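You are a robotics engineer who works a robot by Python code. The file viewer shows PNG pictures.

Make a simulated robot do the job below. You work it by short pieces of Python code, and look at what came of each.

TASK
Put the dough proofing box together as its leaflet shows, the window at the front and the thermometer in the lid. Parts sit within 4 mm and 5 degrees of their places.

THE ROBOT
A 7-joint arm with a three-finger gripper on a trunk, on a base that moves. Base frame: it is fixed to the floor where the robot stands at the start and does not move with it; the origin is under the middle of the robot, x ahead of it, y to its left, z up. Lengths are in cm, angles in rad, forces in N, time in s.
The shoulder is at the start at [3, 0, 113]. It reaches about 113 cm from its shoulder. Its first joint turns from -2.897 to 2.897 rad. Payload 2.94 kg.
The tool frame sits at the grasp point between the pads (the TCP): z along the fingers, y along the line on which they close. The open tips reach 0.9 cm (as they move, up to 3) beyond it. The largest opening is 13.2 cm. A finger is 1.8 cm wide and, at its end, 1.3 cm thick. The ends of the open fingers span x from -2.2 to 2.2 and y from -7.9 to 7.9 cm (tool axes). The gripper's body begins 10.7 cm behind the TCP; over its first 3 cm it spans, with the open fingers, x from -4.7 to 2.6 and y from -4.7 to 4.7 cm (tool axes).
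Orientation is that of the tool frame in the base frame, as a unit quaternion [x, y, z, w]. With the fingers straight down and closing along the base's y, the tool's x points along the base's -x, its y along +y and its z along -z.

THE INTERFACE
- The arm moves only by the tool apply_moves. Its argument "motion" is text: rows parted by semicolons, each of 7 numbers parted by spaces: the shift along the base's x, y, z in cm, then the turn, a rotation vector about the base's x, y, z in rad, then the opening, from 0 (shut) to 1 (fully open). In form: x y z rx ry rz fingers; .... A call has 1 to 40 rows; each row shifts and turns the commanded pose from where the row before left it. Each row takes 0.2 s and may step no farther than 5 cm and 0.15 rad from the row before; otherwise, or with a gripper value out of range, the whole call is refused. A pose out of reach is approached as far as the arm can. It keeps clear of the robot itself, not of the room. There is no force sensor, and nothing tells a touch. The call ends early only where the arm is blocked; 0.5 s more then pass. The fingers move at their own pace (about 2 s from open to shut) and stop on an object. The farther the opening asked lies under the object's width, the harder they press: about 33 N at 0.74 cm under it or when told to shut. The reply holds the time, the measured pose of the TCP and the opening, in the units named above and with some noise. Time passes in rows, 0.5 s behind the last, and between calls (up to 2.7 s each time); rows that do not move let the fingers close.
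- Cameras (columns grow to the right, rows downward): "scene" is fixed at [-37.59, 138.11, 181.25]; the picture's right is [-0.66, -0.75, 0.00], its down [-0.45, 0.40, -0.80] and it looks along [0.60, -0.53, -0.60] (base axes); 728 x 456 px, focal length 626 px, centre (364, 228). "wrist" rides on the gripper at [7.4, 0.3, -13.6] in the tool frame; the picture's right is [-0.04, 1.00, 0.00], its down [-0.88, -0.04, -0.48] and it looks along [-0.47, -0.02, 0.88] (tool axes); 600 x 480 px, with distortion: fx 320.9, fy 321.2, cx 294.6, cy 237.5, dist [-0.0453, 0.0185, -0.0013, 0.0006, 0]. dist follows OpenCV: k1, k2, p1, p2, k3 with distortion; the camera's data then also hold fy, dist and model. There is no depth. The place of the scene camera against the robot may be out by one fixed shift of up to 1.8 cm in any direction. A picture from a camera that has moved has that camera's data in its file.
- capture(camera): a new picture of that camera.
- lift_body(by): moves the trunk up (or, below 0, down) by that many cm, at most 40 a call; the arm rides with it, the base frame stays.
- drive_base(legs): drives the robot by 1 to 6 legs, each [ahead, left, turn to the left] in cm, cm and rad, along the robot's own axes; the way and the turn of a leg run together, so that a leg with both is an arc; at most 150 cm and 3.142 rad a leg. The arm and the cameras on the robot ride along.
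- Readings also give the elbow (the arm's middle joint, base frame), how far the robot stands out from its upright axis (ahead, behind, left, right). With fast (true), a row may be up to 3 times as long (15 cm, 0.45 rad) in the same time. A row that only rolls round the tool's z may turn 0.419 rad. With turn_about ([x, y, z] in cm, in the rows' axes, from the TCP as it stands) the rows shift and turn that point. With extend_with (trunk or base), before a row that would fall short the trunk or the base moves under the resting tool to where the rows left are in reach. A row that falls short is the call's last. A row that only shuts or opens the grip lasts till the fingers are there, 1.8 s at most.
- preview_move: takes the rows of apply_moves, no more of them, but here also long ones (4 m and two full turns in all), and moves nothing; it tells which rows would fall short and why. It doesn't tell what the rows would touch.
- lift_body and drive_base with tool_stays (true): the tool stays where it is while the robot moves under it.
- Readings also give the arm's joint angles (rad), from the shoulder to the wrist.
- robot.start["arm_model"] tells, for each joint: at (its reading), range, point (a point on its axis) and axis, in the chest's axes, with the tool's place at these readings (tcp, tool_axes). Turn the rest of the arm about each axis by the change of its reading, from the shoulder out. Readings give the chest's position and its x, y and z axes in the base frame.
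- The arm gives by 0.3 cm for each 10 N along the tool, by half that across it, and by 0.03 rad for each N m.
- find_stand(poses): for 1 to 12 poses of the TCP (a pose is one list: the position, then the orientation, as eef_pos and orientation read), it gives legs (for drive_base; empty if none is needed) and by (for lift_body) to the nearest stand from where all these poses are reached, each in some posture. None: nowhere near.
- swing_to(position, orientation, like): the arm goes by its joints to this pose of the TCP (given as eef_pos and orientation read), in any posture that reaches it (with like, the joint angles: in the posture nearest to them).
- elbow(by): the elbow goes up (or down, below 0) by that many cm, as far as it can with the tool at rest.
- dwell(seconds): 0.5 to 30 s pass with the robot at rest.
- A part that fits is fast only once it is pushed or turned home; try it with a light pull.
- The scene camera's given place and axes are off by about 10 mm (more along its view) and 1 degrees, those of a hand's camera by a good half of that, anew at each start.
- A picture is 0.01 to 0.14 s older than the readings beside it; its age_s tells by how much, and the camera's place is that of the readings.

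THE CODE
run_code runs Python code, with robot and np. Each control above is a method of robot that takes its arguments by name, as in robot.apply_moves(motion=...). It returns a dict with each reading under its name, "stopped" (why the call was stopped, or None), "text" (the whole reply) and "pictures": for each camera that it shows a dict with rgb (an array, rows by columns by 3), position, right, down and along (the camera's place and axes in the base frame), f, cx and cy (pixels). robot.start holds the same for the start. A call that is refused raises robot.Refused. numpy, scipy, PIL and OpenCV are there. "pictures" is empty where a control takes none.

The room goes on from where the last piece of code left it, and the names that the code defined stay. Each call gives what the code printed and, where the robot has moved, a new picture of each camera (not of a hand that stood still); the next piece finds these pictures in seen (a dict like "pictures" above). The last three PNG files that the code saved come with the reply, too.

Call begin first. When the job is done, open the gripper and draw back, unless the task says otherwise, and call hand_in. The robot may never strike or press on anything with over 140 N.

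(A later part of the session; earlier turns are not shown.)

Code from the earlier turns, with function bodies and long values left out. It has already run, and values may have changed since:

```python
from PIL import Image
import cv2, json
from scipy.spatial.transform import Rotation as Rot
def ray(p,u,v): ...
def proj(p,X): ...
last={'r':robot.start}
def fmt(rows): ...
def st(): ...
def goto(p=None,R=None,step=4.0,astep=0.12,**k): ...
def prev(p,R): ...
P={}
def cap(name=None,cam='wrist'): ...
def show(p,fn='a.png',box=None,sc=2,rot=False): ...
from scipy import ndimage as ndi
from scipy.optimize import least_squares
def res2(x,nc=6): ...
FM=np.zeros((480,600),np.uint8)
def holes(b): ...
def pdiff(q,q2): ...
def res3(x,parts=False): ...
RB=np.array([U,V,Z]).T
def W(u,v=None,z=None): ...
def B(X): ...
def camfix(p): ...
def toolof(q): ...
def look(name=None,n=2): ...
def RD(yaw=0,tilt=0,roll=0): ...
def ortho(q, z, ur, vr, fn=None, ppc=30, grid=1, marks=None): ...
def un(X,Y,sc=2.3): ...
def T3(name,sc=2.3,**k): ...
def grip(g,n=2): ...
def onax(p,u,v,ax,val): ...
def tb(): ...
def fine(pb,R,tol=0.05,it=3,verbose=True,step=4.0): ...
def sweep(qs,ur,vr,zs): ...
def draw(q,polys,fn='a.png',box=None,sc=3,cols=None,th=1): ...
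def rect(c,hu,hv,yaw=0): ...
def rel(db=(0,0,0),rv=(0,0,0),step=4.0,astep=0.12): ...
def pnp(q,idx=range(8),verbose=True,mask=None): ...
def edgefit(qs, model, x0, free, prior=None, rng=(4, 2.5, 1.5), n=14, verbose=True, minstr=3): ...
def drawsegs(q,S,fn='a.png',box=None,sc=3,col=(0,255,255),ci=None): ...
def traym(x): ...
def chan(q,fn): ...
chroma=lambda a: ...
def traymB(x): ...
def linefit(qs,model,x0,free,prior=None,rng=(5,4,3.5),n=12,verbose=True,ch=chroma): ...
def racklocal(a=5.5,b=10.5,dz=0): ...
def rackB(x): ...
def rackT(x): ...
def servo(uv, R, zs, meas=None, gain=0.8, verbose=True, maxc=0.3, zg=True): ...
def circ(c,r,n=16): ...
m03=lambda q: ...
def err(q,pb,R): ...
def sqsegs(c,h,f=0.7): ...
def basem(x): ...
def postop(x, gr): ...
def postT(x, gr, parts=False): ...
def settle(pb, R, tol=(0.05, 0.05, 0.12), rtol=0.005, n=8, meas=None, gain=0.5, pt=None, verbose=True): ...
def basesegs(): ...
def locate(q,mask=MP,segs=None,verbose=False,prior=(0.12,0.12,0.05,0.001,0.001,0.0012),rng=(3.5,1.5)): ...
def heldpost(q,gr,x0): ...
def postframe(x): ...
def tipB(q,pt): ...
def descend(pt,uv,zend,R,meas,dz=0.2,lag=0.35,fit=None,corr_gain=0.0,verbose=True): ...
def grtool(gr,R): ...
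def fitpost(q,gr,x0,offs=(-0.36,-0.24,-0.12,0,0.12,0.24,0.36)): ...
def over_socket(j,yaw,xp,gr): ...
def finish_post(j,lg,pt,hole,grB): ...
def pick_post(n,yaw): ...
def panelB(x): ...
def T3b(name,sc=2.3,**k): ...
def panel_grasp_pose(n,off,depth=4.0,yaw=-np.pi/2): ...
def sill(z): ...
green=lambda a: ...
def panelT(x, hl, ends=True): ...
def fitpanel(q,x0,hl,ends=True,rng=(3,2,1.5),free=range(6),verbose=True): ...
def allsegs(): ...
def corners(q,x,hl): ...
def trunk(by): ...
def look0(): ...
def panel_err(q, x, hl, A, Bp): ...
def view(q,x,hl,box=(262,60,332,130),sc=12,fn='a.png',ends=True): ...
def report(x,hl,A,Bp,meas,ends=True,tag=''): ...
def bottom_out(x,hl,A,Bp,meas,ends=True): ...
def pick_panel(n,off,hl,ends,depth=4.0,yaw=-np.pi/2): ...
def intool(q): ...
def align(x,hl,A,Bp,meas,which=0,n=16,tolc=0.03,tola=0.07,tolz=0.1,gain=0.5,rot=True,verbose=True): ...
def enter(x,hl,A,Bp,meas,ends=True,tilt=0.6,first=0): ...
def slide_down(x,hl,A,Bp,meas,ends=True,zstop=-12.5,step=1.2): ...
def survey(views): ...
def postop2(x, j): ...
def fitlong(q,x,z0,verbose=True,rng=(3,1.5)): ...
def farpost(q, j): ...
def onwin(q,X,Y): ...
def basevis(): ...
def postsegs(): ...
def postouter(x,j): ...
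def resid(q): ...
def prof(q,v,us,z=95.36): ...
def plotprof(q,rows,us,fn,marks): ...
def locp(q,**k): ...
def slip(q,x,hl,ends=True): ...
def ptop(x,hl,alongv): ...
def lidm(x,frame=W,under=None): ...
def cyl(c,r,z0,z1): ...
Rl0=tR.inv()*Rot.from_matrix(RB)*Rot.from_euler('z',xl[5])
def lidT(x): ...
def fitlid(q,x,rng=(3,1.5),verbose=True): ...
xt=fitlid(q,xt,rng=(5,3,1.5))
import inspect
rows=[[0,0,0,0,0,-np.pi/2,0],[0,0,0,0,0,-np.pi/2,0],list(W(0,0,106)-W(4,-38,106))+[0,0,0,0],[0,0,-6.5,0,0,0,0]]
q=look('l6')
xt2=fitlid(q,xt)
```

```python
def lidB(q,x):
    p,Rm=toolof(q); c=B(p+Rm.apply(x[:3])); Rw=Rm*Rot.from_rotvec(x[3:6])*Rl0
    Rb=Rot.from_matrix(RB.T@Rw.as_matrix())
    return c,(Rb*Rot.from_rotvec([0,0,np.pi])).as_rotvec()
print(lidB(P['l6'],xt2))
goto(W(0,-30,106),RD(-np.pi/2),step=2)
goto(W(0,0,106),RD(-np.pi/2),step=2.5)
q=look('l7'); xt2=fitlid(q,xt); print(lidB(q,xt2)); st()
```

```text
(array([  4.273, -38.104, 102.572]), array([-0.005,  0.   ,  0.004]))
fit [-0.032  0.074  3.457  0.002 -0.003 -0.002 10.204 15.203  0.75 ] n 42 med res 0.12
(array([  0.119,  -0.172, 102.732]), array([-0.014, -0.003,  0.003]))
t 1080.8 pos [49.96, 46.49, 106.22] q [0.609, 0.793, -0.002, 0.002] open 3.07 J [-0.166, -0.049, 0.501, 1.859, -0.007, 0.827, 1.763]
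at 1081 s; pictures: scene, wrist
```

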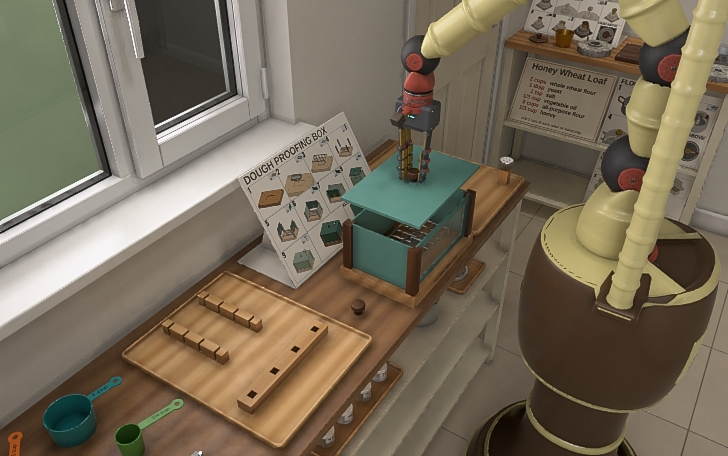

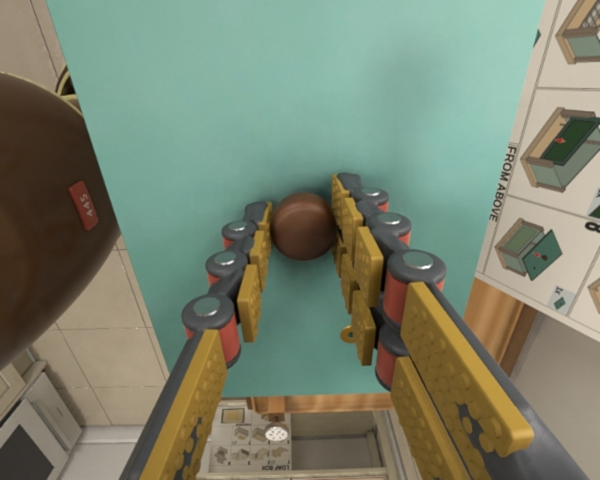

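```python
xl_h=xt2.copy(); xl_h[3:6]=[0.002,-0.002,-0.002]
Rlid=Rot.from_matrix(RB)*Rot.from_rotvec([0,0,np.pi])*(Rot.from_rotvec(xl_h[3:6])*Rl0).inv()
print((Rlid*RD(-np.pi/2).inv()).as_rotvec()@RB)
goto(W(0,0.1,101.5),Rlid,step=1.5)
q=settle([0,0.04,97.9],Rlid,tol=(0.06,0.06,0.15),rtol=0.005,n=10,pt=xl_h[:3])
xt2=fitlid(q,xt); print(lidB(q,xt2)); P['l8']=q
S=cap('sl8','scene')
print(type(S))
```

```text
[ 0.007  0.003 -0.001]
settle it 2 err [-0.003  0.026  0.059] rot [0.002 0.002 0.004]
fit [-0.031  0.073  3.454  0.002 -0.    -0.001 10.204 15.203  0.75 ] n 44 med res 0.1
(array([-0.004,  0.066, 97.962]), array([0.003, 0.002, 0.003]))
<class 'dict'>
at 1084 s; pictures: scene, wrist
```

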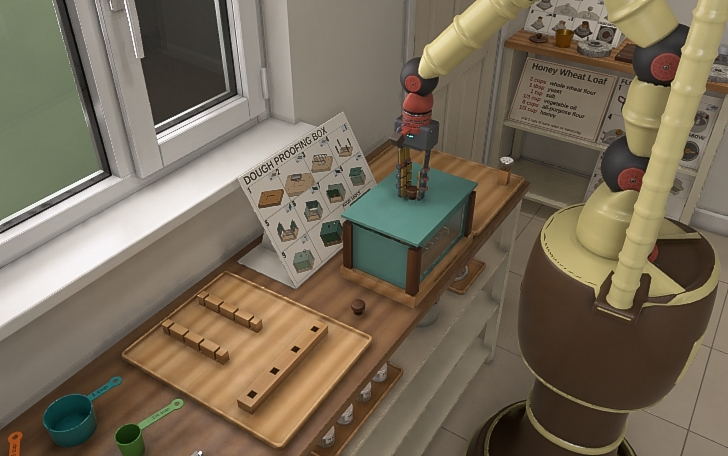

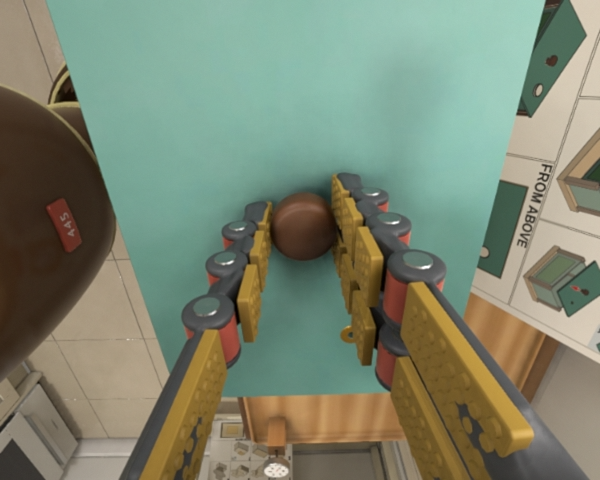

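```python
def fl_(q):
    x=fitlid(q,xt,verbose=False); c,r=lidB(q,x); return 'lid %s %s inhand %s'%(c,r,x[:6])
q,lag=descend(xl_h[:3],(0,0.04),96.5,Rlid,meas=lambda q:q,dz=0.2,lag=0.3,fit=fl_,corr_gain=0.4)
```

```text
cmd 15.39 tip [-0.011  0.111 15.455] rot [0.002 0.002 0.003] lid [-0.012  0.151 97.827] [0.003 0.002 0.003] inhand [-0.031  0.073  3.454  0.002 -0.    -0.001]
cmd 15.19 tip [-0.035  0.057 15.224] rot [0.    0.002 0.004] lid [-0.036  0.097 97.593] [0.002 0.002 0.003] inhand [-0.031  0.074  3.456  0.002 -0.    -0.001]
cmd 14.99 tip [ 0.138 -0.046 15.058] rot [0.002 0.002 0.004] lid [ 0.137 -0.006 97.43 ] [0.004 0.002 0.003] inhand [-0.031  0.073  3.454  0.002 -0.    -0.002]
cmd 14.79 tip [-0.079  0.091 14.819] rot [0.001 0.003 0.003] lid [-0.079  0.131 97.191] [0.003 0.003 0.003] inhand [-0.031  0.073  3.453  0.002  0.    -0.002]
cmd 14.59 tip [-0.096 -0.002 14.708] rot [0.001 0.003 0.004] lid [-0.096  0.038 97.077] [0.002 0.003 0.003] inhand [-0.031  0.074  3.456  0.002 -0.    -0.001]
cmd 14.39 tip [ 0.026 -0.026 14.431] rot [0.002 0.001 0.004] lid [ 0.026  0.014 96.8  ] [0.004 0.001 0.003] inhand [-0.031  0.074  3.457  0.002 -0.    -0.001]
cmd 14.19 tip [-0.005 -0.01  14.12 ] rot [0.001 0.003 0.003] lid [-0.005  0.03  96.491] [0.003 0.003 0.003] inhand [-0.031  0.074  3.454  0.002 -0.    -0.002]
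cmd 14.13 tip [-0.137  0.063 14.086] rot [0.002 0.002 0.003] lid [-0.138  0.103 96.458] [0.004 0.002 0.003] inhand [-0.031  0.074  3.455  0.002 -0.    -0.001]
at 1092 s; pictures: scene, wrist
```

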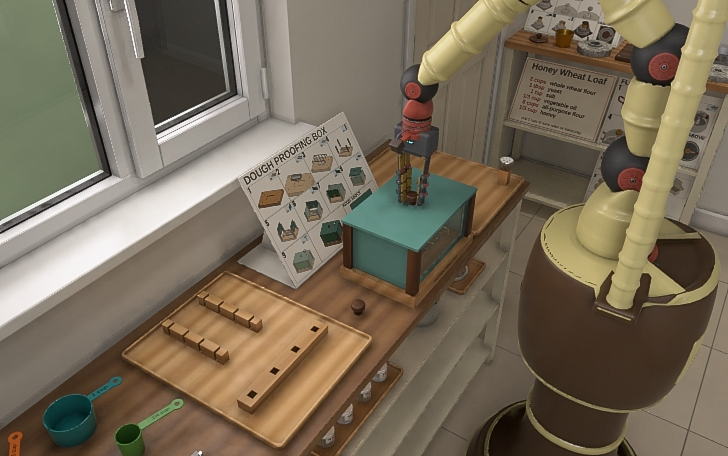

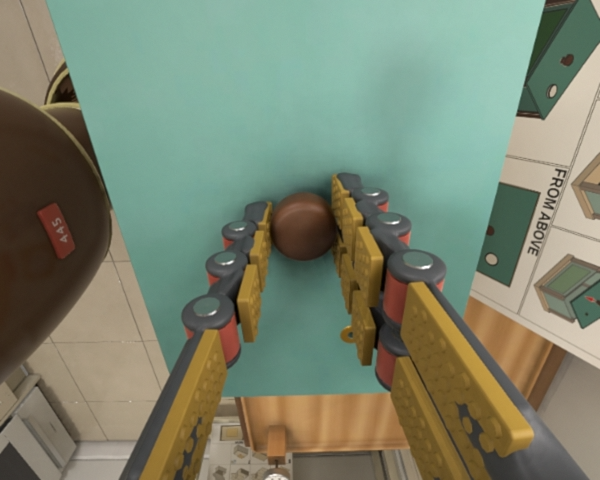

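```python
q,lag=descend(xl_h[:3],(0,0.04),95.6,Rlid,meas=lambda q:q,dz=0.15,lag=0.3,fit=fl_,corr_gain=0.4)
```

```text
cmd 13.94 tip [ 0.055 -0.047 13.94 ] rot [0.002 0.004 0.003] lid [ 0.055 -0.007 96.311] [0.004 0.003 0.003] inhand [-0.031  0.074  3.455  0.002  0.    -0.001]
cmd 13.79 tip [ 0.09   0.007 13.765] rot [0.002 0.003 0.004] lid [ 0.085  0.047 96.137] [0.    0.003 0.003] inhand [-0.031  0.069  3.454  0.002 -0.004 -0.001]
cmd 13.64 tip [ 0.117  0.035 13.763] rot [0.002 0.002 0.004] lid [ 0.112  0.075 96.136] [0.    0.003 0.004] inhand [-0.031  0.069  3.453  0.002 -0.003 -0.001]
cmd 13.49 tip [ 0.111  0.031 13.763] rot [0.002 0.002 0.004] lid [ 0.105  0.071 96.136] [0.    0.003 0.004] inhand [-0.031  0.068  3.453  0.002 -0.003 -0.001]
cmd 13.34 tip [ 0.095  0.017 13.762] rot [0.002 0.002 0.004] lid [ 0.09   0.057 96.135] [-0.     0.003  0.004] inhand [-0.031  0.068  3.453  0.002 -0.004 -0.001]
lagging
at 1096 s; pictures: scene, wrist
```

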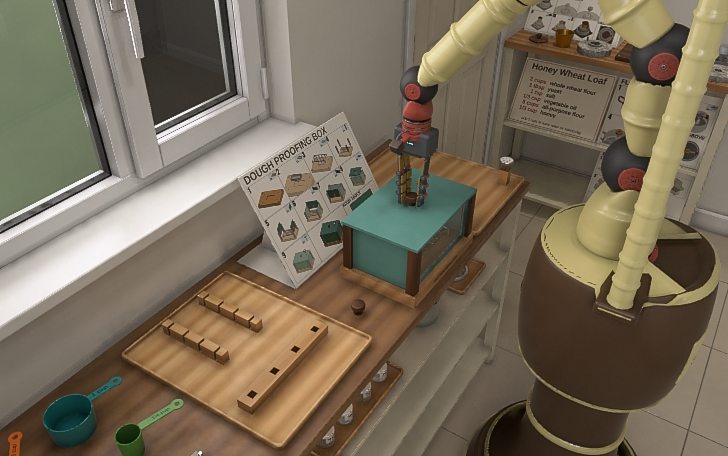

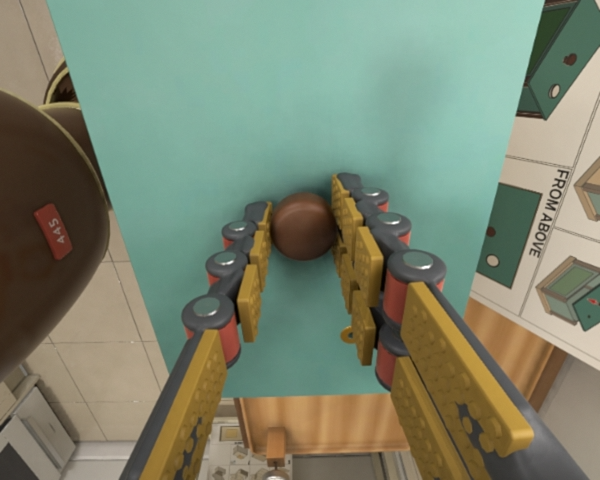

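```python
rel((0,0,0.35)); q=look(); print(fl_(q))
print(grip(4.0/13.2,2)); print(grip(6.0/13.2,3))
q=look(); print(B(toolof(q)[0]))
rel((0,0,5),step=1.5)
rel((0,0,9),step=3)
grip(1.0,3)
q=look('m1'); print(B(toolof(q)[0]))
```

```text
lid [ 0.079 -0.051 96.15 ] [-0.     0.002  0.003] inhand [-0.031  0.069  3.454  0.002 -0.004 -0.001]
4.01
6.02
[-0.015 -0.055 99.572]
[ -0.054   0.008 113.52 ]
at 1105 s; pictures: scene, wrist
```

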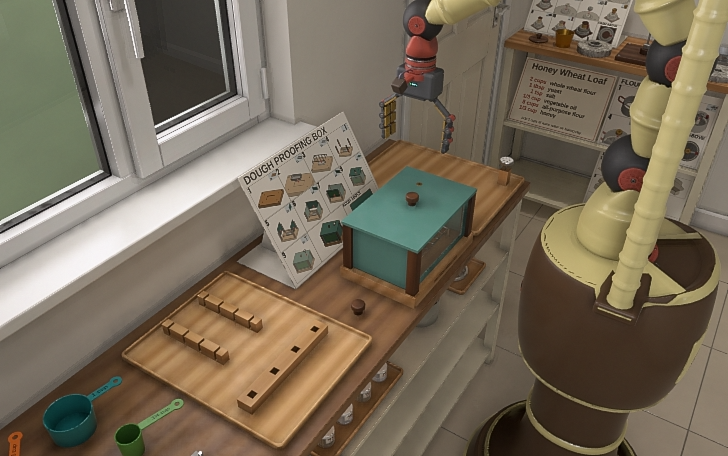

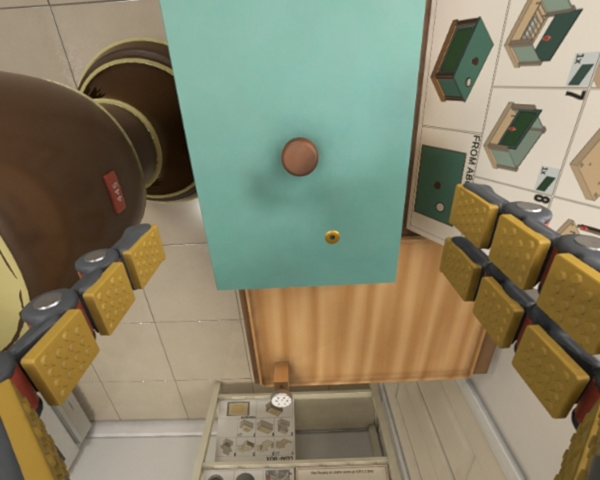

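```python
goto(W(-2,0,118),RD(-0.6,-0.2)); goto(W(-8,0,118),RD(0,-0.35))
q=look('m2'); print(B(q['position']), q['along']@RB); st()
goto(W(-4,-9,106),RD(0,-0.2))
q=look('m3'); print(B(q['position']), q['along']@RB); st()
show(P['m2'],'a.png',sc=1.5,rot=True); show(P['m3'],'b.png',sc=1.5,rot=True)
```

```text
[-10.117   0.086 131.988] [ 0.145 -0.023 -0.989]
t 1109.0 pos [42.19, 44.81, 118.06] q [-0.125, 0.977, -0.025, -0.171] open 13.23 J [-0.166, -0.073, 0.372, 1.777, 0.059, 1.408, 0.171]
[ -8.531  -9.081 119.325] [ 0.286 -0.013 -0.958]
t 1110.8 pos [48.03, 36.96, 105.88] q [-0.13, 0.986, -0.012, -0.1] open 13.23 J [0.028, -0.035, 0.51, 1.85, 0.0, 1.012, -0.01]
at 1111 s; pictures: scene, wrist, a.png, b.png
```

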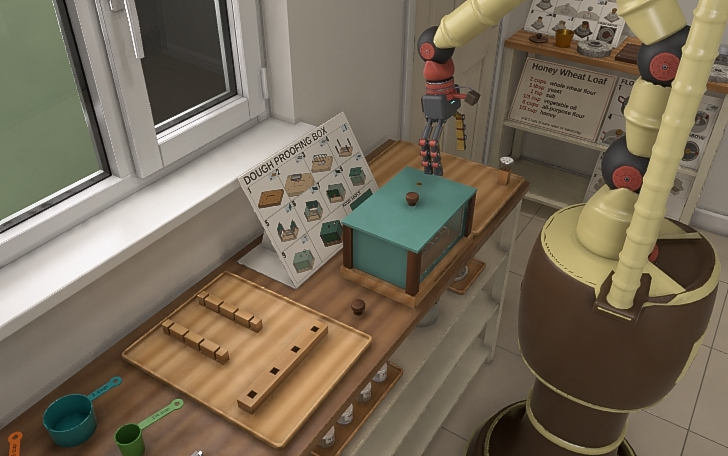

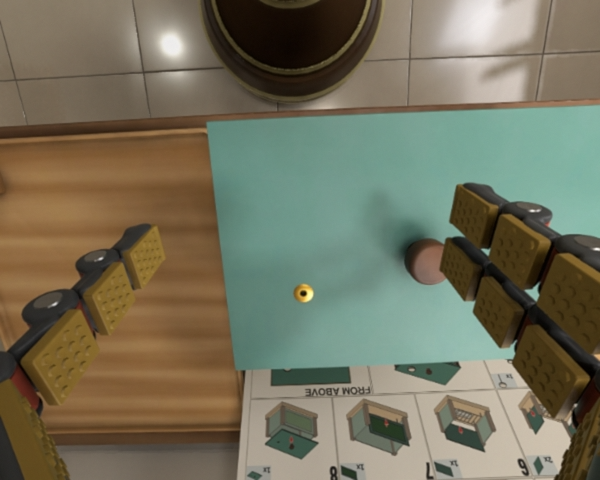

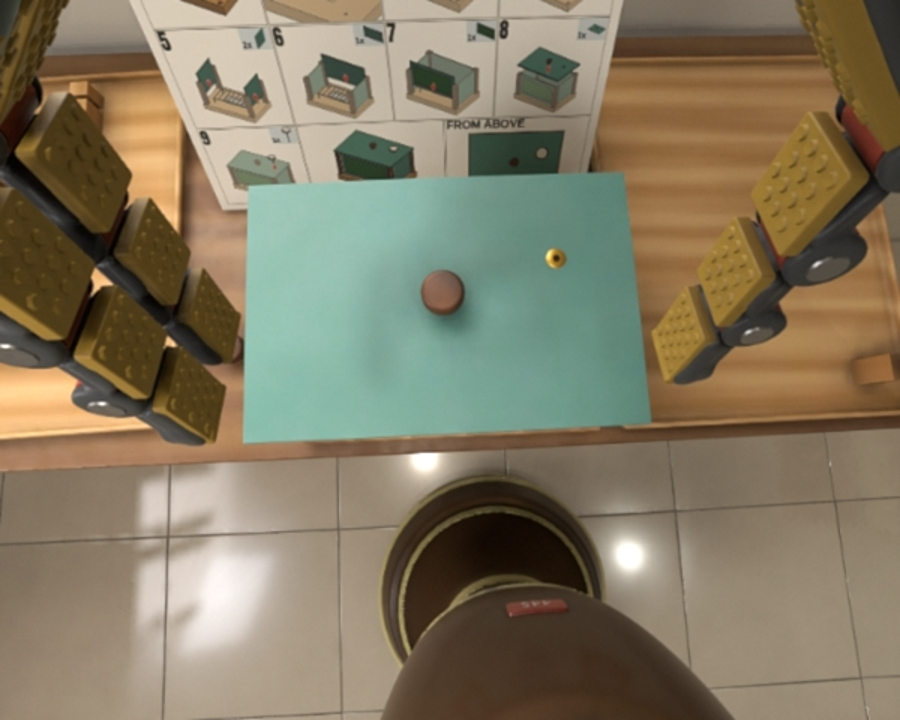

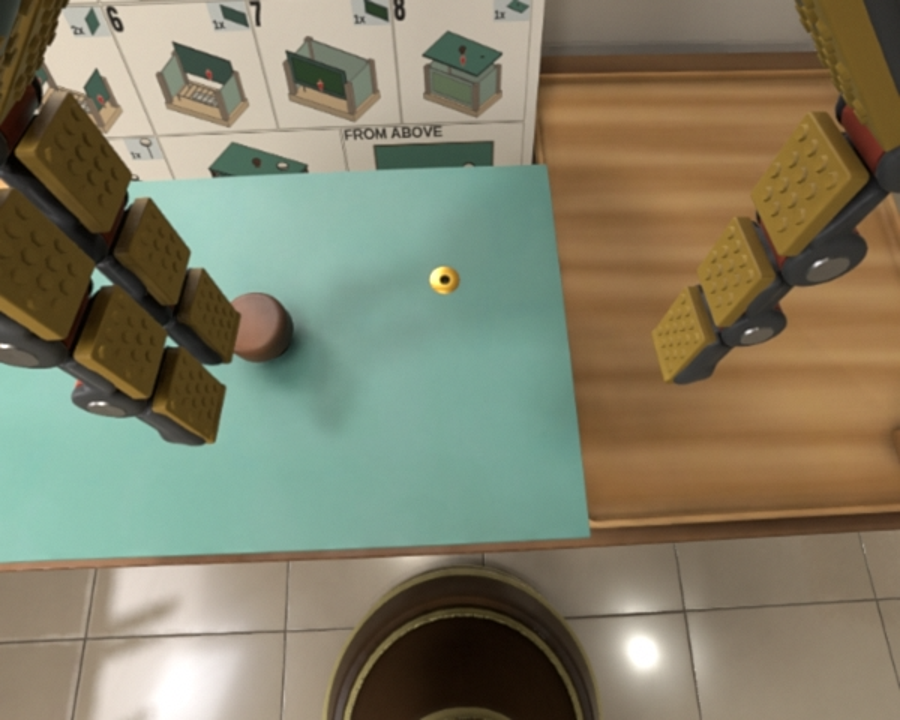

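```python
for k in('m1','m2','m3'): P[k]['mask']=FM
xL=edgefit([P['m1'],P['m2'],P['m3']],lambda x:lidm(x),[0,0,96.14,0,0,0,10.204,15.203,0.75],range(6),rng=(4,2,1.5),n=6)
goto(W(3,-9,102),RD(0,0)); q=look('m4'); print(B(q['position']))
goto(W(5,-9,101),RD(0,-0.3)); q=look('m5'); print(B(q['position']))
for k in('m4','m5'): P[k]['mask']=FM
ims=[ortho(P[k],96.14,(1.5,4.5),(-10.5,-7.5),ppc=120,grid=0.5) for k in('m1','m2','m3','m4','m5')]
ims.append(ims[-1]*0)
Image.fromarray(np.vstack([np.hstack(ims[:3]),np.hstack(ims[3:])])).save('a.png')
```

```text
fit [ 0.046  0.12  96.157 -0.004  0.006  0.002 10.204 15.203  0.75 ] n 261 med res 0.3
[ -3.807  -9.164 114.509]
[  2.363  -9.189 114.623]
at 1114 s; pictures: scene, wrist, a.png
```

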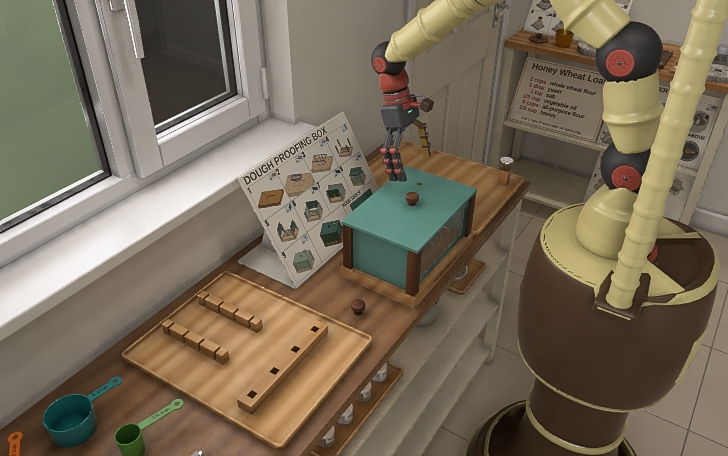

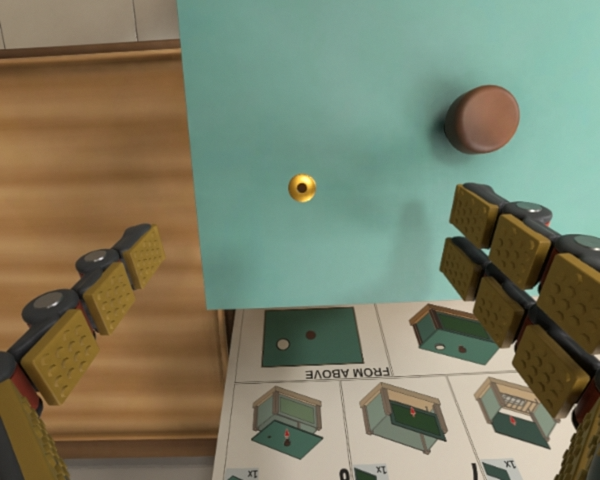

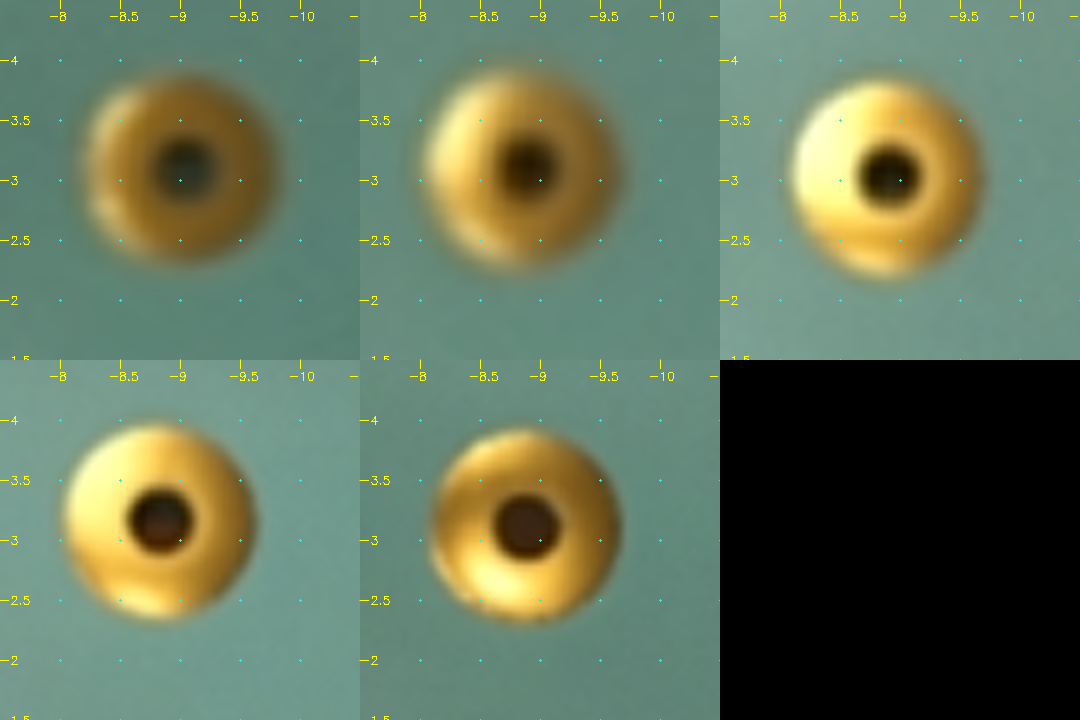

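```python
goto(W(3,-12,106),RD(0,0))
goto(W(-2,-47.6,104),RD(0,0))
goto(W(-3.5,-47.6,94),RD(0,-0.3)); q=look('n1'); print(B(q['position']))
goto(W(-5.2,-47.6,92),RD(0,0)); q=look('n2'); print(B(q['position'])); st()
show(P['n1'],'a.png',box=(200,100,400,300),sc=4,rot=True)
show(P['n2'],'b.png',box=(200,100,400,300),sc=4,rot=True)
```

```text
[ -6.38  -48.302 107.721]
[-12.034 -47.479 104.311]
t 1121.9 pos [56.91, -0.45, 92.02] q [-0.131, 0.991, 0.0, 0.001] open 13.23 J [0.789, 0.304, 0.597, 1.588, 0.005, 0.649, -0.773]
at 1122 s; pictures: scene, wrist, a.png, b.png
```

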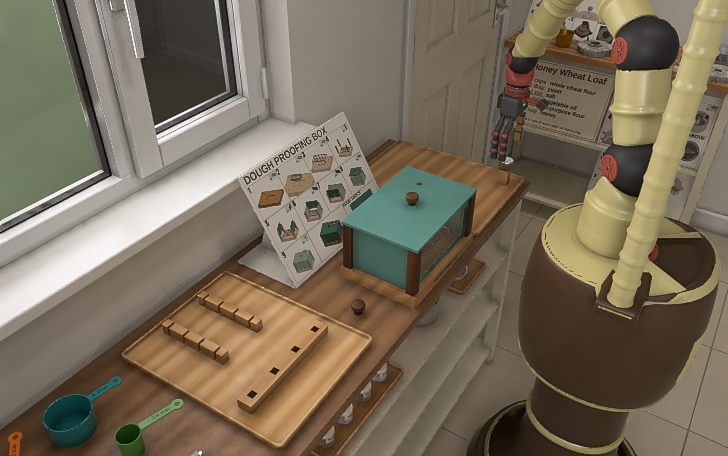

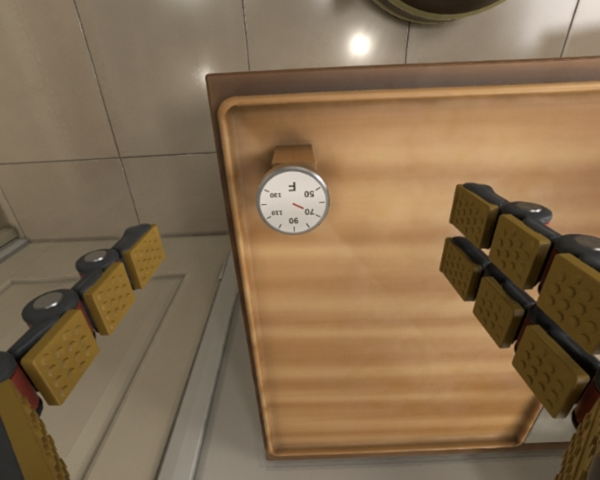

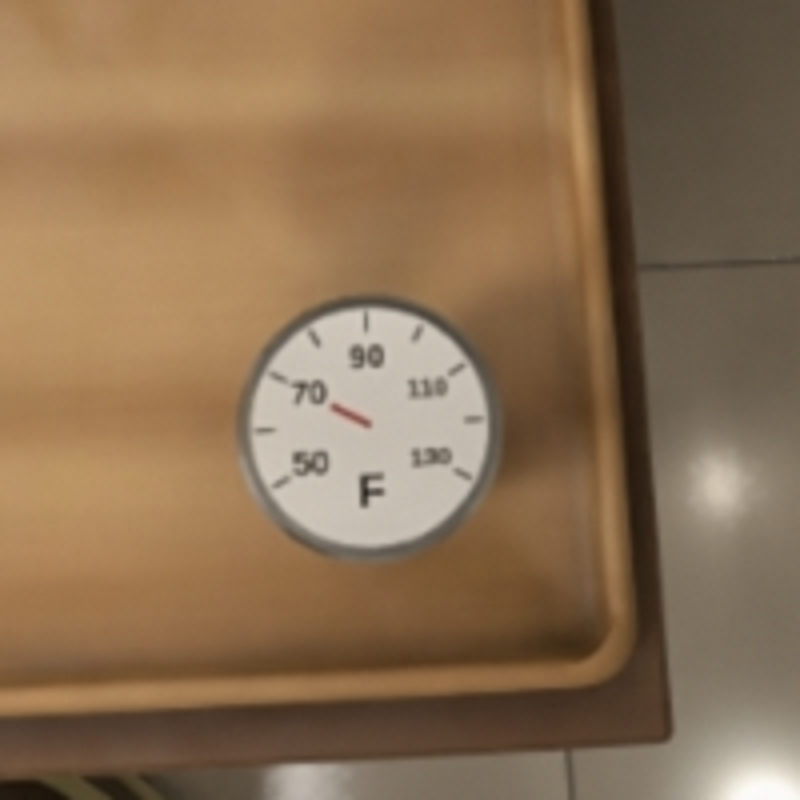

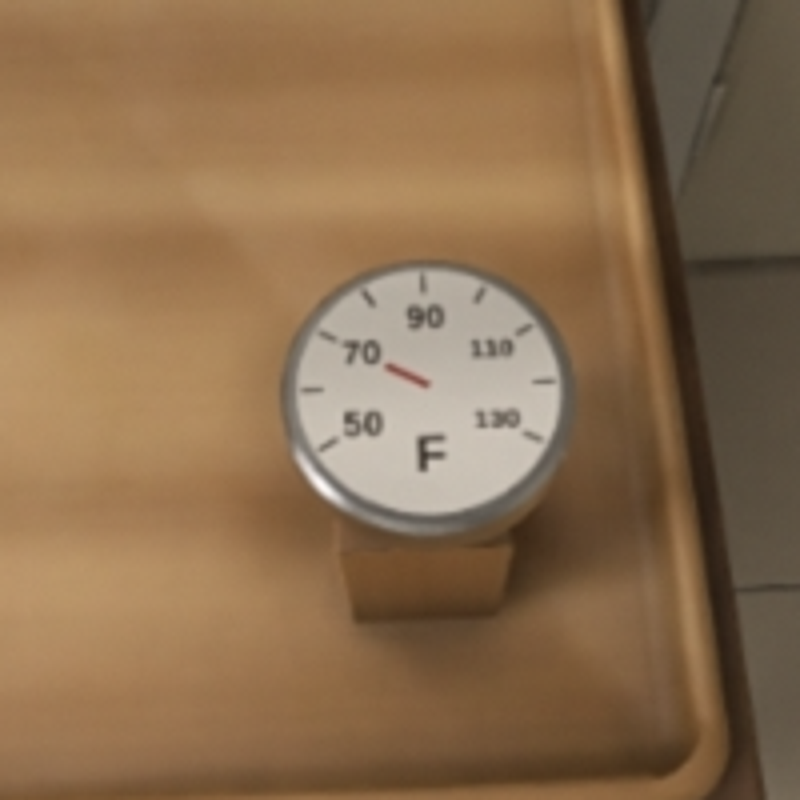

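```python
goto(W(-7,-47.6,95),RD(0,0.3))
prev(W(-9,-47.6,89),RD(0,0.75))
print(last['r']['elbow'] if 'elbow' in last['r'] else last['r'].keys())
```

```text
every row is in reach
[25.82, 13.53, 152.09]
at 1123 s; pictures: scene, wrist
```

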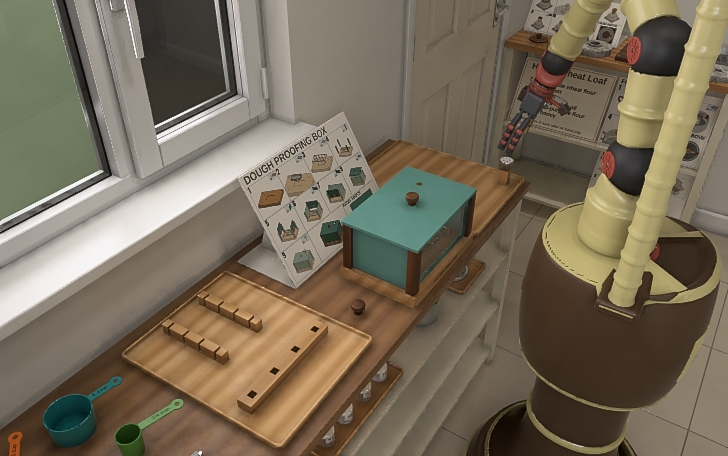

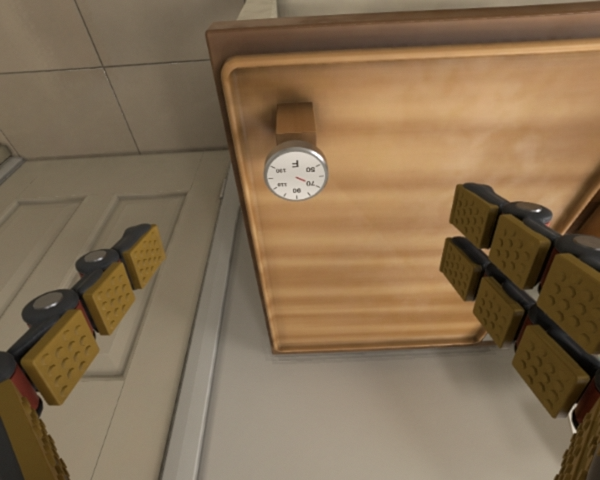

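```python
look('n3')
goto(W(-8,-47.6,94),RD(0,0.75),astep=0.08)
goto(W(-8,-47.6,88.5),RD(0,0.75),step=2)
q=look('n4'); print(B(q['position'])); st()
c=proj(q,W(-5.2,-47.65,84.5)[None])[0].astype(int); print(c)
show(q,'a.png',box=(c[0]-80,max(c[1]-95,0),c[0]+80,c[1]+85),sc=5,rot=True)
```

```text
[-21.26  -47.716  92.819]
t 1127.0 pos [54.47, -1.41, 88.5] q [-0.119, 0.922, 0.048, 0.365] open 13.23 J [1.136, -0.084, 1.299, 1.454, 1.471, 0.665, -2.419]
[299 187]
at 1127 s; pictures: scene, wrist, a.png
```

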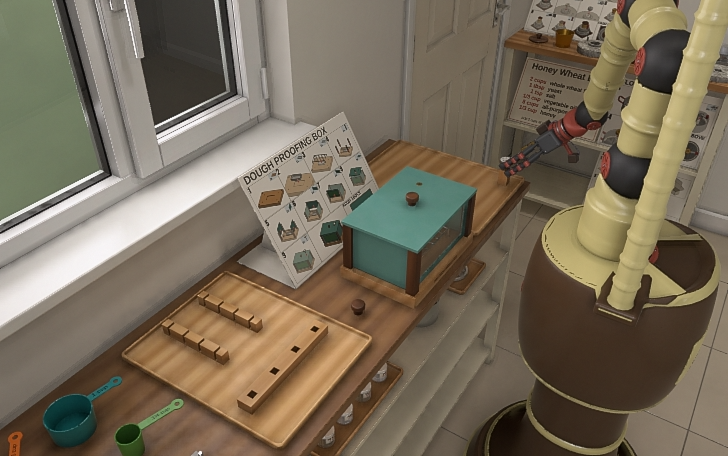

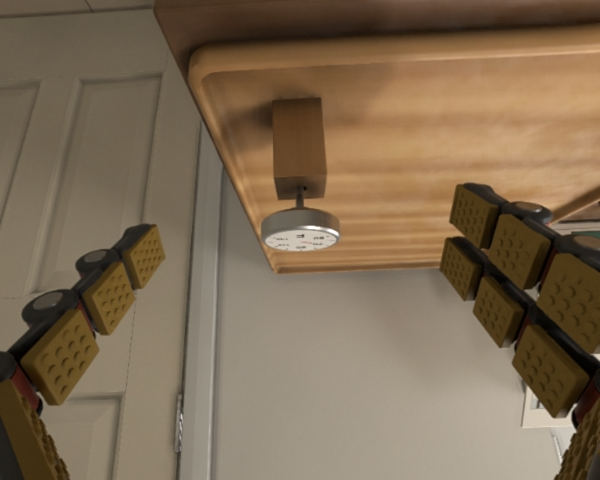

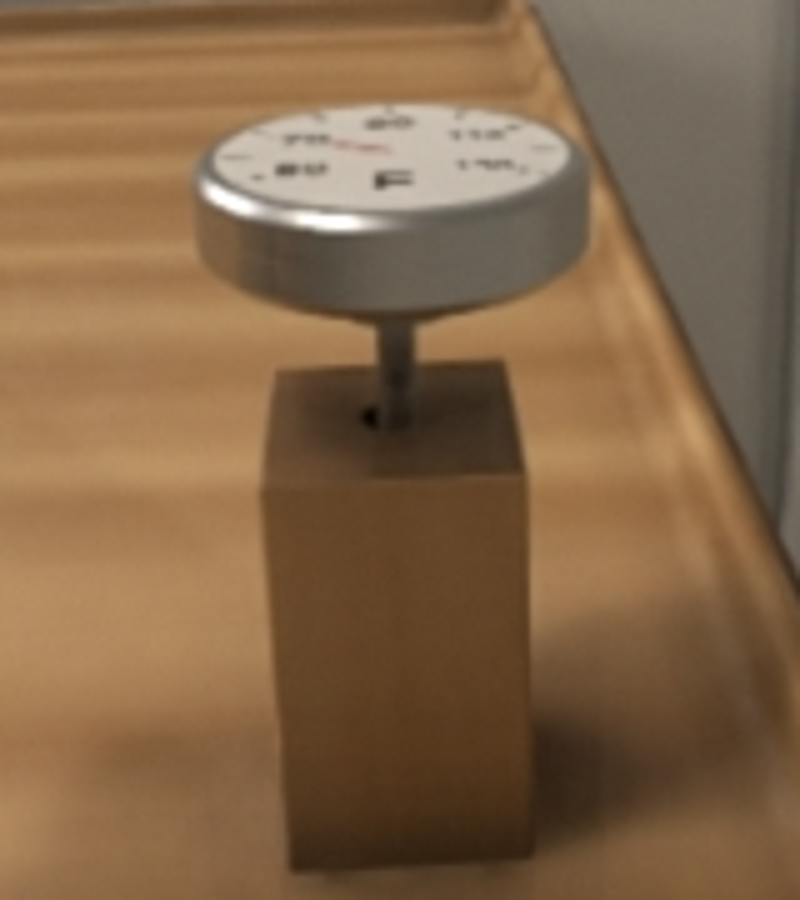

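```python
prev(W(-11,-47.6,85),RD(0,0.9))
goto(W(-11,-47.6,88),RD(0,0.9),step=2,astep=0.06); st()
goto(W(-11,-47.6,85),RD(0,0.9),step=1.5)
q=look('n5'); print(B(q['position'])); st()
c=proj(q,W(-5.2,-47.65,84.5)[None])[0].astype(int); print(c)
show(q,'a.png',box=(c[0]-80,max(c[1]-95,0),c[0]+80,c[1]+85),sc=5,rot=True)
```

```text
every row is in reach
t 1128.0 pos [51.39, -2.25, 88.09] q [-0.117, 0.893, 0.053, 0.431] open 13.23 J [1.262, -0.106, 1.412, 1.419, 1.55, 0.829, -2.604]
[-24.955 -47.529  87.178]
t 1129.6 pos [51.26, -1.96, 84.87] q [-0.116, 0.893, 0.057, 0.43] open 13.23 J [1.262, -0.045, 1.456, 1.354, 1.583, 0.834, -2.655]
[298 251]
at 1130 s; pictures: scene, wrist, a.png
```

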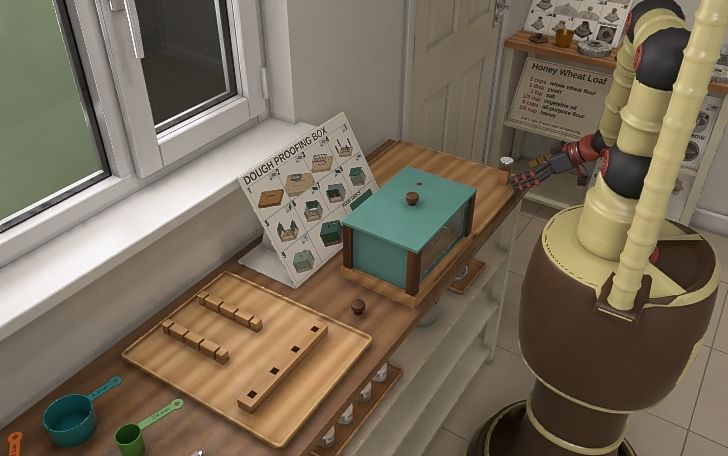

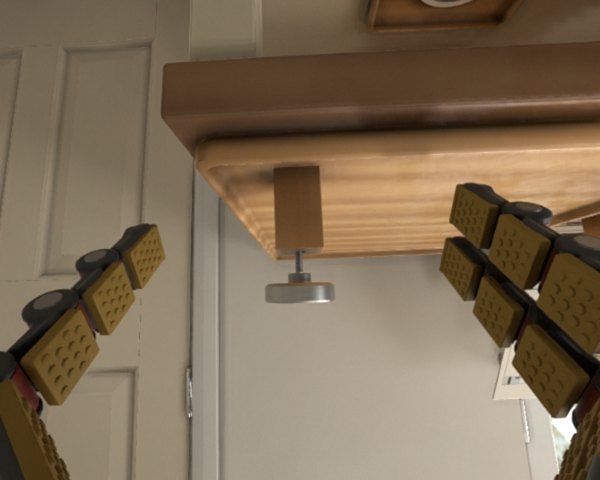

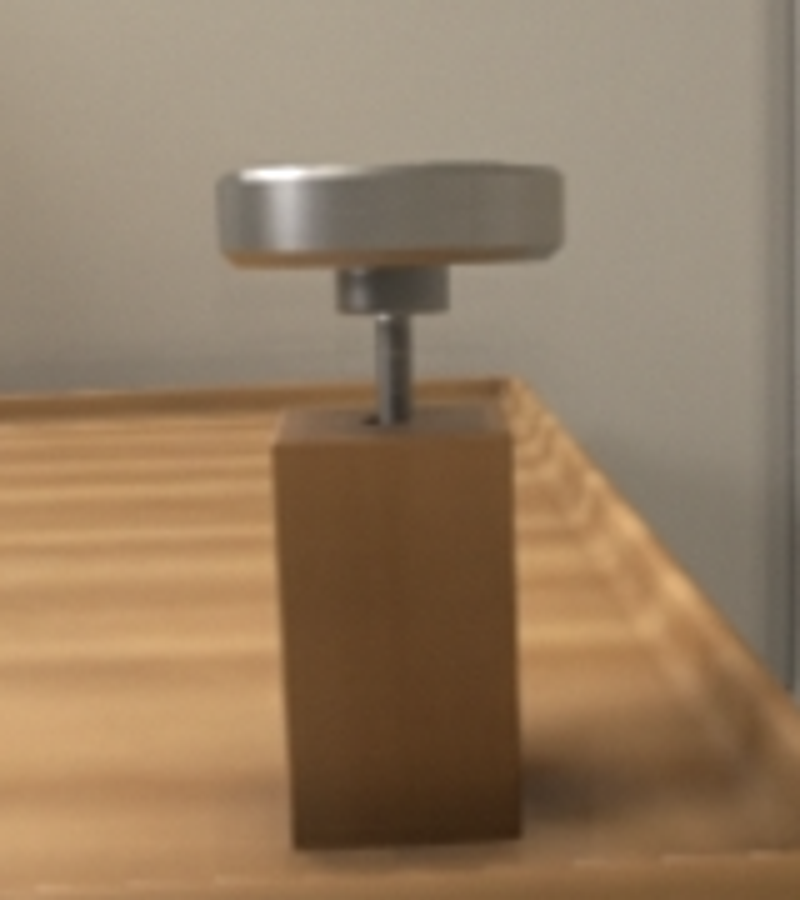

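```python
goto(W(-11,-47.6,95),RD(0,0.85),step=2.5)
goto(W(-6,-47.6,96),RD(0,0.15),astep=0.08); st()
goto(W(-5.6,-47.65,92),RD(0,0.15),step=2)
q=look('n6')
def ringsegs(c,R,r,n=24,pol=0,cams=None,a0_=0,a1_=2*np.pi,frame=W):
    an=np.linspace(a0_,a1_,n+1); S=[]
    rr=r/np.cos((a1_-a0_)/n/2)**(2/3)
    pts=[frame(c+R.apply([rr*np.cos(a),rr*np.sin(a),0])) for a in an]
    for i in range(n): S.append((pts[i],pts[i+1],pol) if cams is None else (pts[i],pts[i+1],pol,cams))
    return S
def dialm(x,frame=W,pol=-1): return ringsegs(x[:3],Rot.from_rotvec([x[3],x[4],0]),x[5],pol=pol,frame=frame)
qs=[P[k] for k in('n1','n2','n3','n6')]
for pol in(1,-1):
    xd=edgefit(qs,lambda x:dialm(x,pol=pol),[-5.23,-47.65,87.5,0,0,1.95],range(6),rng=(3,2,1.2),n=2)
    print(pol,xd)
# side view on the plane u=-5.2
def sideortho(q,u,vr,zr,ppc=90):
    zs=np.arange(zr[1],zr[0],-1/ppc); vs=np.arange(vr[1],vr[0],-1/ppc); VV,ZZ=np.meshgrid(vs,zs)
    uv=proj(q,W(np.c_[np.full(VV.size,u),VV.ravel(),ZZ.ravel()])).reshape(VV.shape+(2,)).astype(np.float32)
    im=cv2.remap(np.ascontiguousarray(q['rgb']),uv[...,0],uv[...,1],cv2.INTER_CUBIC)
    for z in np.arange(np.ceil(zr[0]*2)/2,zr[1],0.5):
        y=int(round((zr[1]-z)*ppc)); cv2.putText(im,'%g'%z,(2,y+4),0,0.4,(255,255,0),1)
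        for v in np.arange(np.ceil(vr[0]*2)/2,vr[1],0.5): cv2.circle(im,(int(round((vr[1]-v)*ppc)),y),1,(0,255,255),-1)
    for v in np.arange(np.ceil(vr[0]),vr[1],1): cv2.putText(im,'%g'%v,(int(round((vr[1]-v)*ppc))-14,12),0,0.4,(255,255,0),1)
    return im
Image.fromarray(np.hstack([sideortho(P[k],-5.2,(-50.5,-44.7),(78.8,88.5)) for k in('n4','n5')])).save('a.png')
```

```text
t 1133.5 pos [56.2, -1.06, 96.12] q [-0.132, 0.989, 0.012, 0.07] open 13.23 J [0.859, 0.157, 0.642, 1.635, 0.194, 0.618, -0.995]
fit [ -5.307 -47.733  87.768   0.03    0.069   2.03 ] n 107 med res 0.38
1 [ -5.307 -47.733  87.768   0.03    0.069   2.03 ]
fit [ -5.262 -47.652  87.461  -0.129  -0.028   1.916] n 112 med res 0.3
-1 [ -5.262 -47.652  87.461  -0.129  -0.028   1.916]
at 1135 s; pictures: scene, wrist, a.png
```

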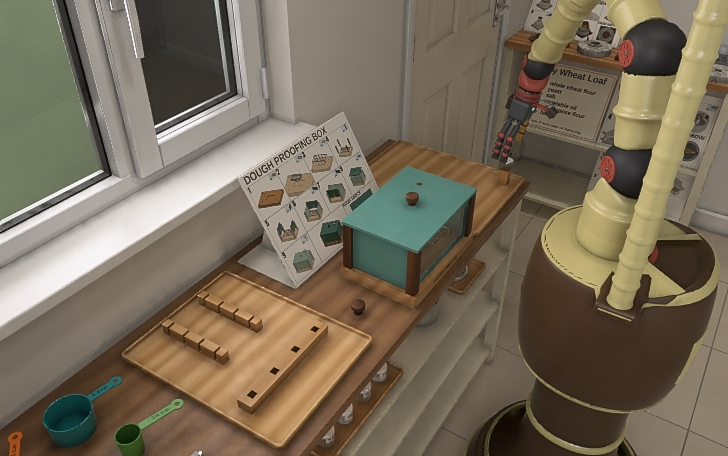

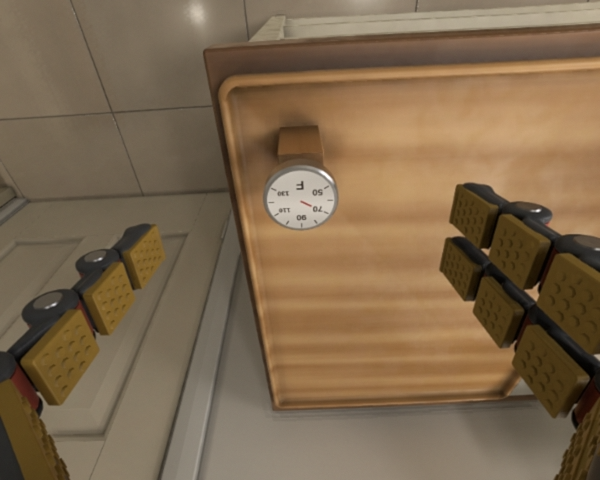

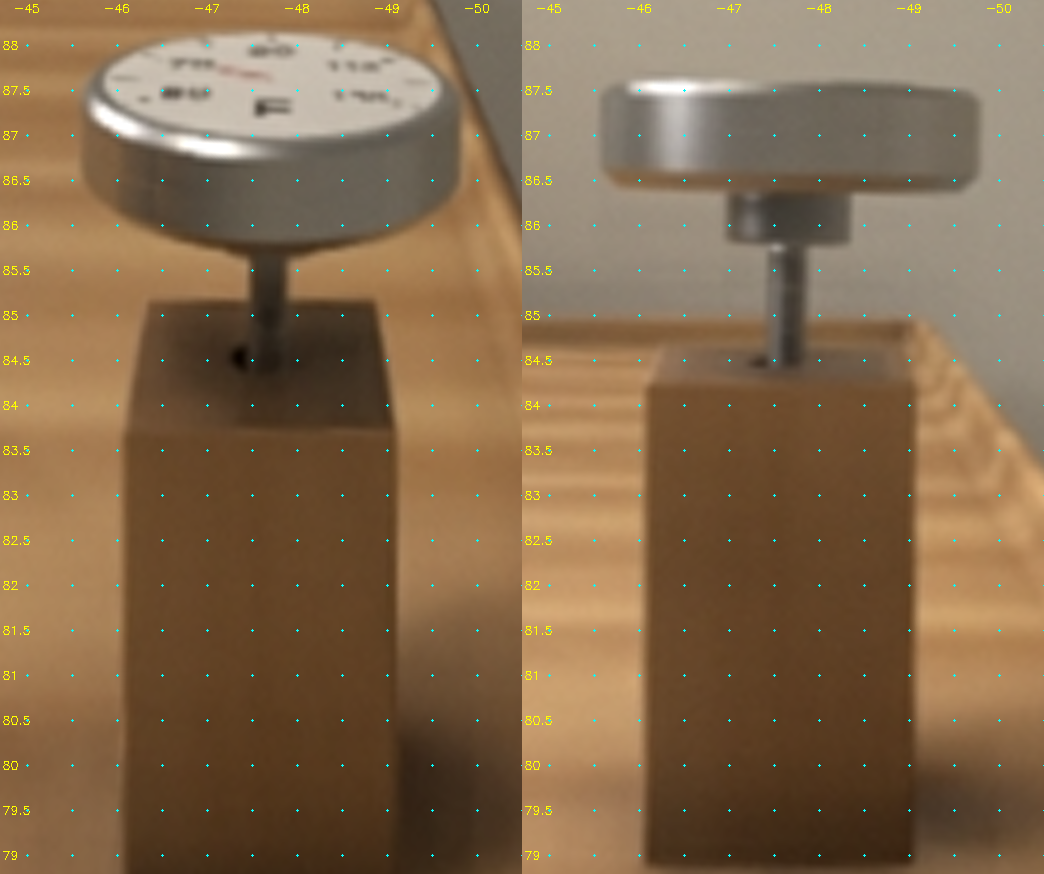

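```python
def facepts(q,c,R,r=1.89,frame=W,n=72,rng=3.0):
    g=cv2.GaussianBlur(q['rgb'].astype(np.float32).min(2),(0,0),0.5); out=[]
    c2=proj(q,frame(np.array(c))[None])[0]
    for a in np.linspace(0,2*np.pi,n,endpoint=False):
        p=proj(q,frame(c+R.apply([r*np.cos(a),r*np.sin(a),0]))[None])[0]; d=(p-c2)/np.linalg.norm(p-c2)
        if q.get('mask') is not None and q['mask'][int(p[1]),int(p[0])]: continue
        ss=np.arange(-rng-0.5,rng+0.51,0.1); pts=p+ss[:,None]*d
        pr=ndi.map_coordinates(g,[pts[:,1],pts[:,0]],order=1); gr=ndi.gaussian_filter1d(pr[:-10]-pr[10:],2,mode='nearest'); s2=ss[5:-5]
        # first strong falling edge from the inside
        pk=[i for i in range(1,len(gr)-1) if gr[i]>=gr[i-1] and gr[i]>gr[i+1] and gr[i]>15]
        if pk: out.append(p+s2[pk[0]]*d)
    return np.array(out)
def fitface(qs,x0,free,frame=W,R0=Rot.identity(),it=3,verbose=True):
    x=np.array(x0,float); free=list(free)
    for k in range(it):
        Rf=lambda x:Rot.from_rotvec([x[3],x[4],0])*R0
        pts=[facepts(q,x[:3],Rf(x),x[5],frame,rng=3.5 if k==0 else 2) for q in qs]
        rays=[np.array([ray(q,p) for p in pp]) for q,pp in zip(qs,pts)]
        def rs(y):
            xx=x.copy(); xx[free]=y; c=frame(xx[:3]); nz=frame(xx[:3]+Rf(xx).apply([0,0,1.]))-c; e=[]
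            for q,d in zip(qs,rays):
                t=((c-q['position'])@nz)/(d@nz); X=q['position']+d*t[:,None]; e.append(np.linalg.norm(X-c,axis=1)-xx[5])
            return np.concatenate(e)
        ff=least_squares(rs,x[free],loss='soft_l1',f_scale=0.01); x[free]=ff.x
    if verbose: print('face',x,'n',len(ff.fun),'res',np.median(np.abs(ff.fun)).round(4))
    return x
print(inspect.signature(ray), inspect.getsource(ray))
```

```text
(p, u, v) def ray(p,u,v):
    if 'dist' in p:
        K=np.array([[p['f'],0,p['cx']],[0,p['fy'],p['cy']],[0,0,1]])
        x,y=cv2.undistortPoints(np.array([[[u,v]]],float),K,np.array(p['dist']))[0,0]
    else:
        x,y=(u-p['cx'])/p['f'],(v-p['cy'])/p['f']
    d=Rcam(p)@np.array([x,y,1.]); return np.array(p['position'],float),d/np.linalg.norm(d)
at 1135 s; pictures: none, as the robot has not moved
```

```python
def fitface(qs,x0,free,frame=W,R0=Rot.identity(),it=3,verbose=True):
    x=np.array(x0,float); free=list(free)
    for k in range(it):
        Rf=lambda x:Rot.from_rotvec([x[3],x[4],0])*R0
        pts=[facepts(q,x[:3],Rf(x),x[5],frame,rng=3.5 if k==0 else 2) for q in qs]
        rays=[np.array([ray(q,*p)[1] for p in pp]) for q,pp in zip(qs,pts)]
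        def rs(y):
            xx=x.copy(); xx[free]=y; c=frame(xx[:3]); nz=frame(xx[:3]+Rf(xx).apply([0,0,1.]))-c; e=[]
            for q,d in zip(qs,rays):
                t=((c-q['position'])@nz)/(d@nz); X=q['position']+d*t[:,None]; e.append(np.linalg.norm(X-c,axis=1)-xx[5])
            return np.concatenate(e)
        ff=least_squares(rs,x[free],loss='soft_l1',f_scale=0.01); x[free]=ff.x
    if verbose: print('face',x,'n',len(ff.fun),'res',np.median(np.abs(ff.fun)).round(4))
    return x
for k in('n1','n2','n3','n4','n6'):
    print(k,end=' '); fitface([P[k]],[-5.25,-47.7,87.6,0,0,1.89],[0,1,5] if k=='n1' else [0,1,4,5])
xd=fitface([P[k] for k in('n1','n2','n3','n6')],[-5.25,-47.7,87.6,0,0,1.89],range(6))
```

```text
n1 face [ -5.307 -47.753  87.6     0.      0.      1.853] n 72 res 0.0061
n2 face [ -5.197 -47.776  87.6     0.      0.012   1.852] n 72 res 0.0063
n3 face [ -5.202 -47.732  87.6     0.      0.017   1.851] n 72 res 0.0105
n4 face [ -5.154 -47.7    87.6     0.      0.013   1.87 ] n 62 res 0.0287
n6 face [ -5.267 -47.714  87.6     0.      0.015   1.846] n 72 res 0.0088
face [ -5.305 -47.747  87.741   0.019   0.022   1.838] n 288 res 0.0184
at 1135 s; pictures: none, as the robot has not moved
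```

```python
Rth=RD(0,0.15); ptd=np.array([0,0.07,2.15])
grip(6.5/13.2,3)
def gotopt(pb,R,pt,**k): return goto(W(np.array(pb,float))-R.apply(pt),R,**k)
gotopt([-5.3,-47.64,89.6],Rth,ptd,step=1)
q=settle([-5.3,-47.64,89.6],Rth,pt=ptd,tol=(0.1,0.1,0.15),n=5)
q['mask']=None
fitface([q],[-5.25,-47.74,87.6,0.02,0.014,1.85],[0,1,2])
gotopt([-5.3,-47.64,87.0],Rth,ptd,step=0.8)
q=settle([-5.3,-47.64,87.0],Rth,pt=ptd,tol=(0.07,0.07,0.08),n=8)
fitface([q],[-5.25,-47.74,87.6,0.02,0.014,1.85],[0,1,2]); P['n7']=q
show(q,'a.png',box=(200,120,400,320),sc=4,rot=True)
```

```text
settle it 5 err [-0.047  0.093 -0.016] rot [-0.001  0.005 -0.004]
face [ -5.345 -47.728  87.592   0.02    0.014   1.85 ] n 71 res 0.006
settle it 4 err [ 0.    -0.034  0.04 ] rot [ 0.001 -0.001 -0.004]
face [ -5.249 -47.675  87.552   0.02    0.014   1.85 ] n 54 res 0.0053
at 1149 s; pictures: scene, wrist, a.png
```

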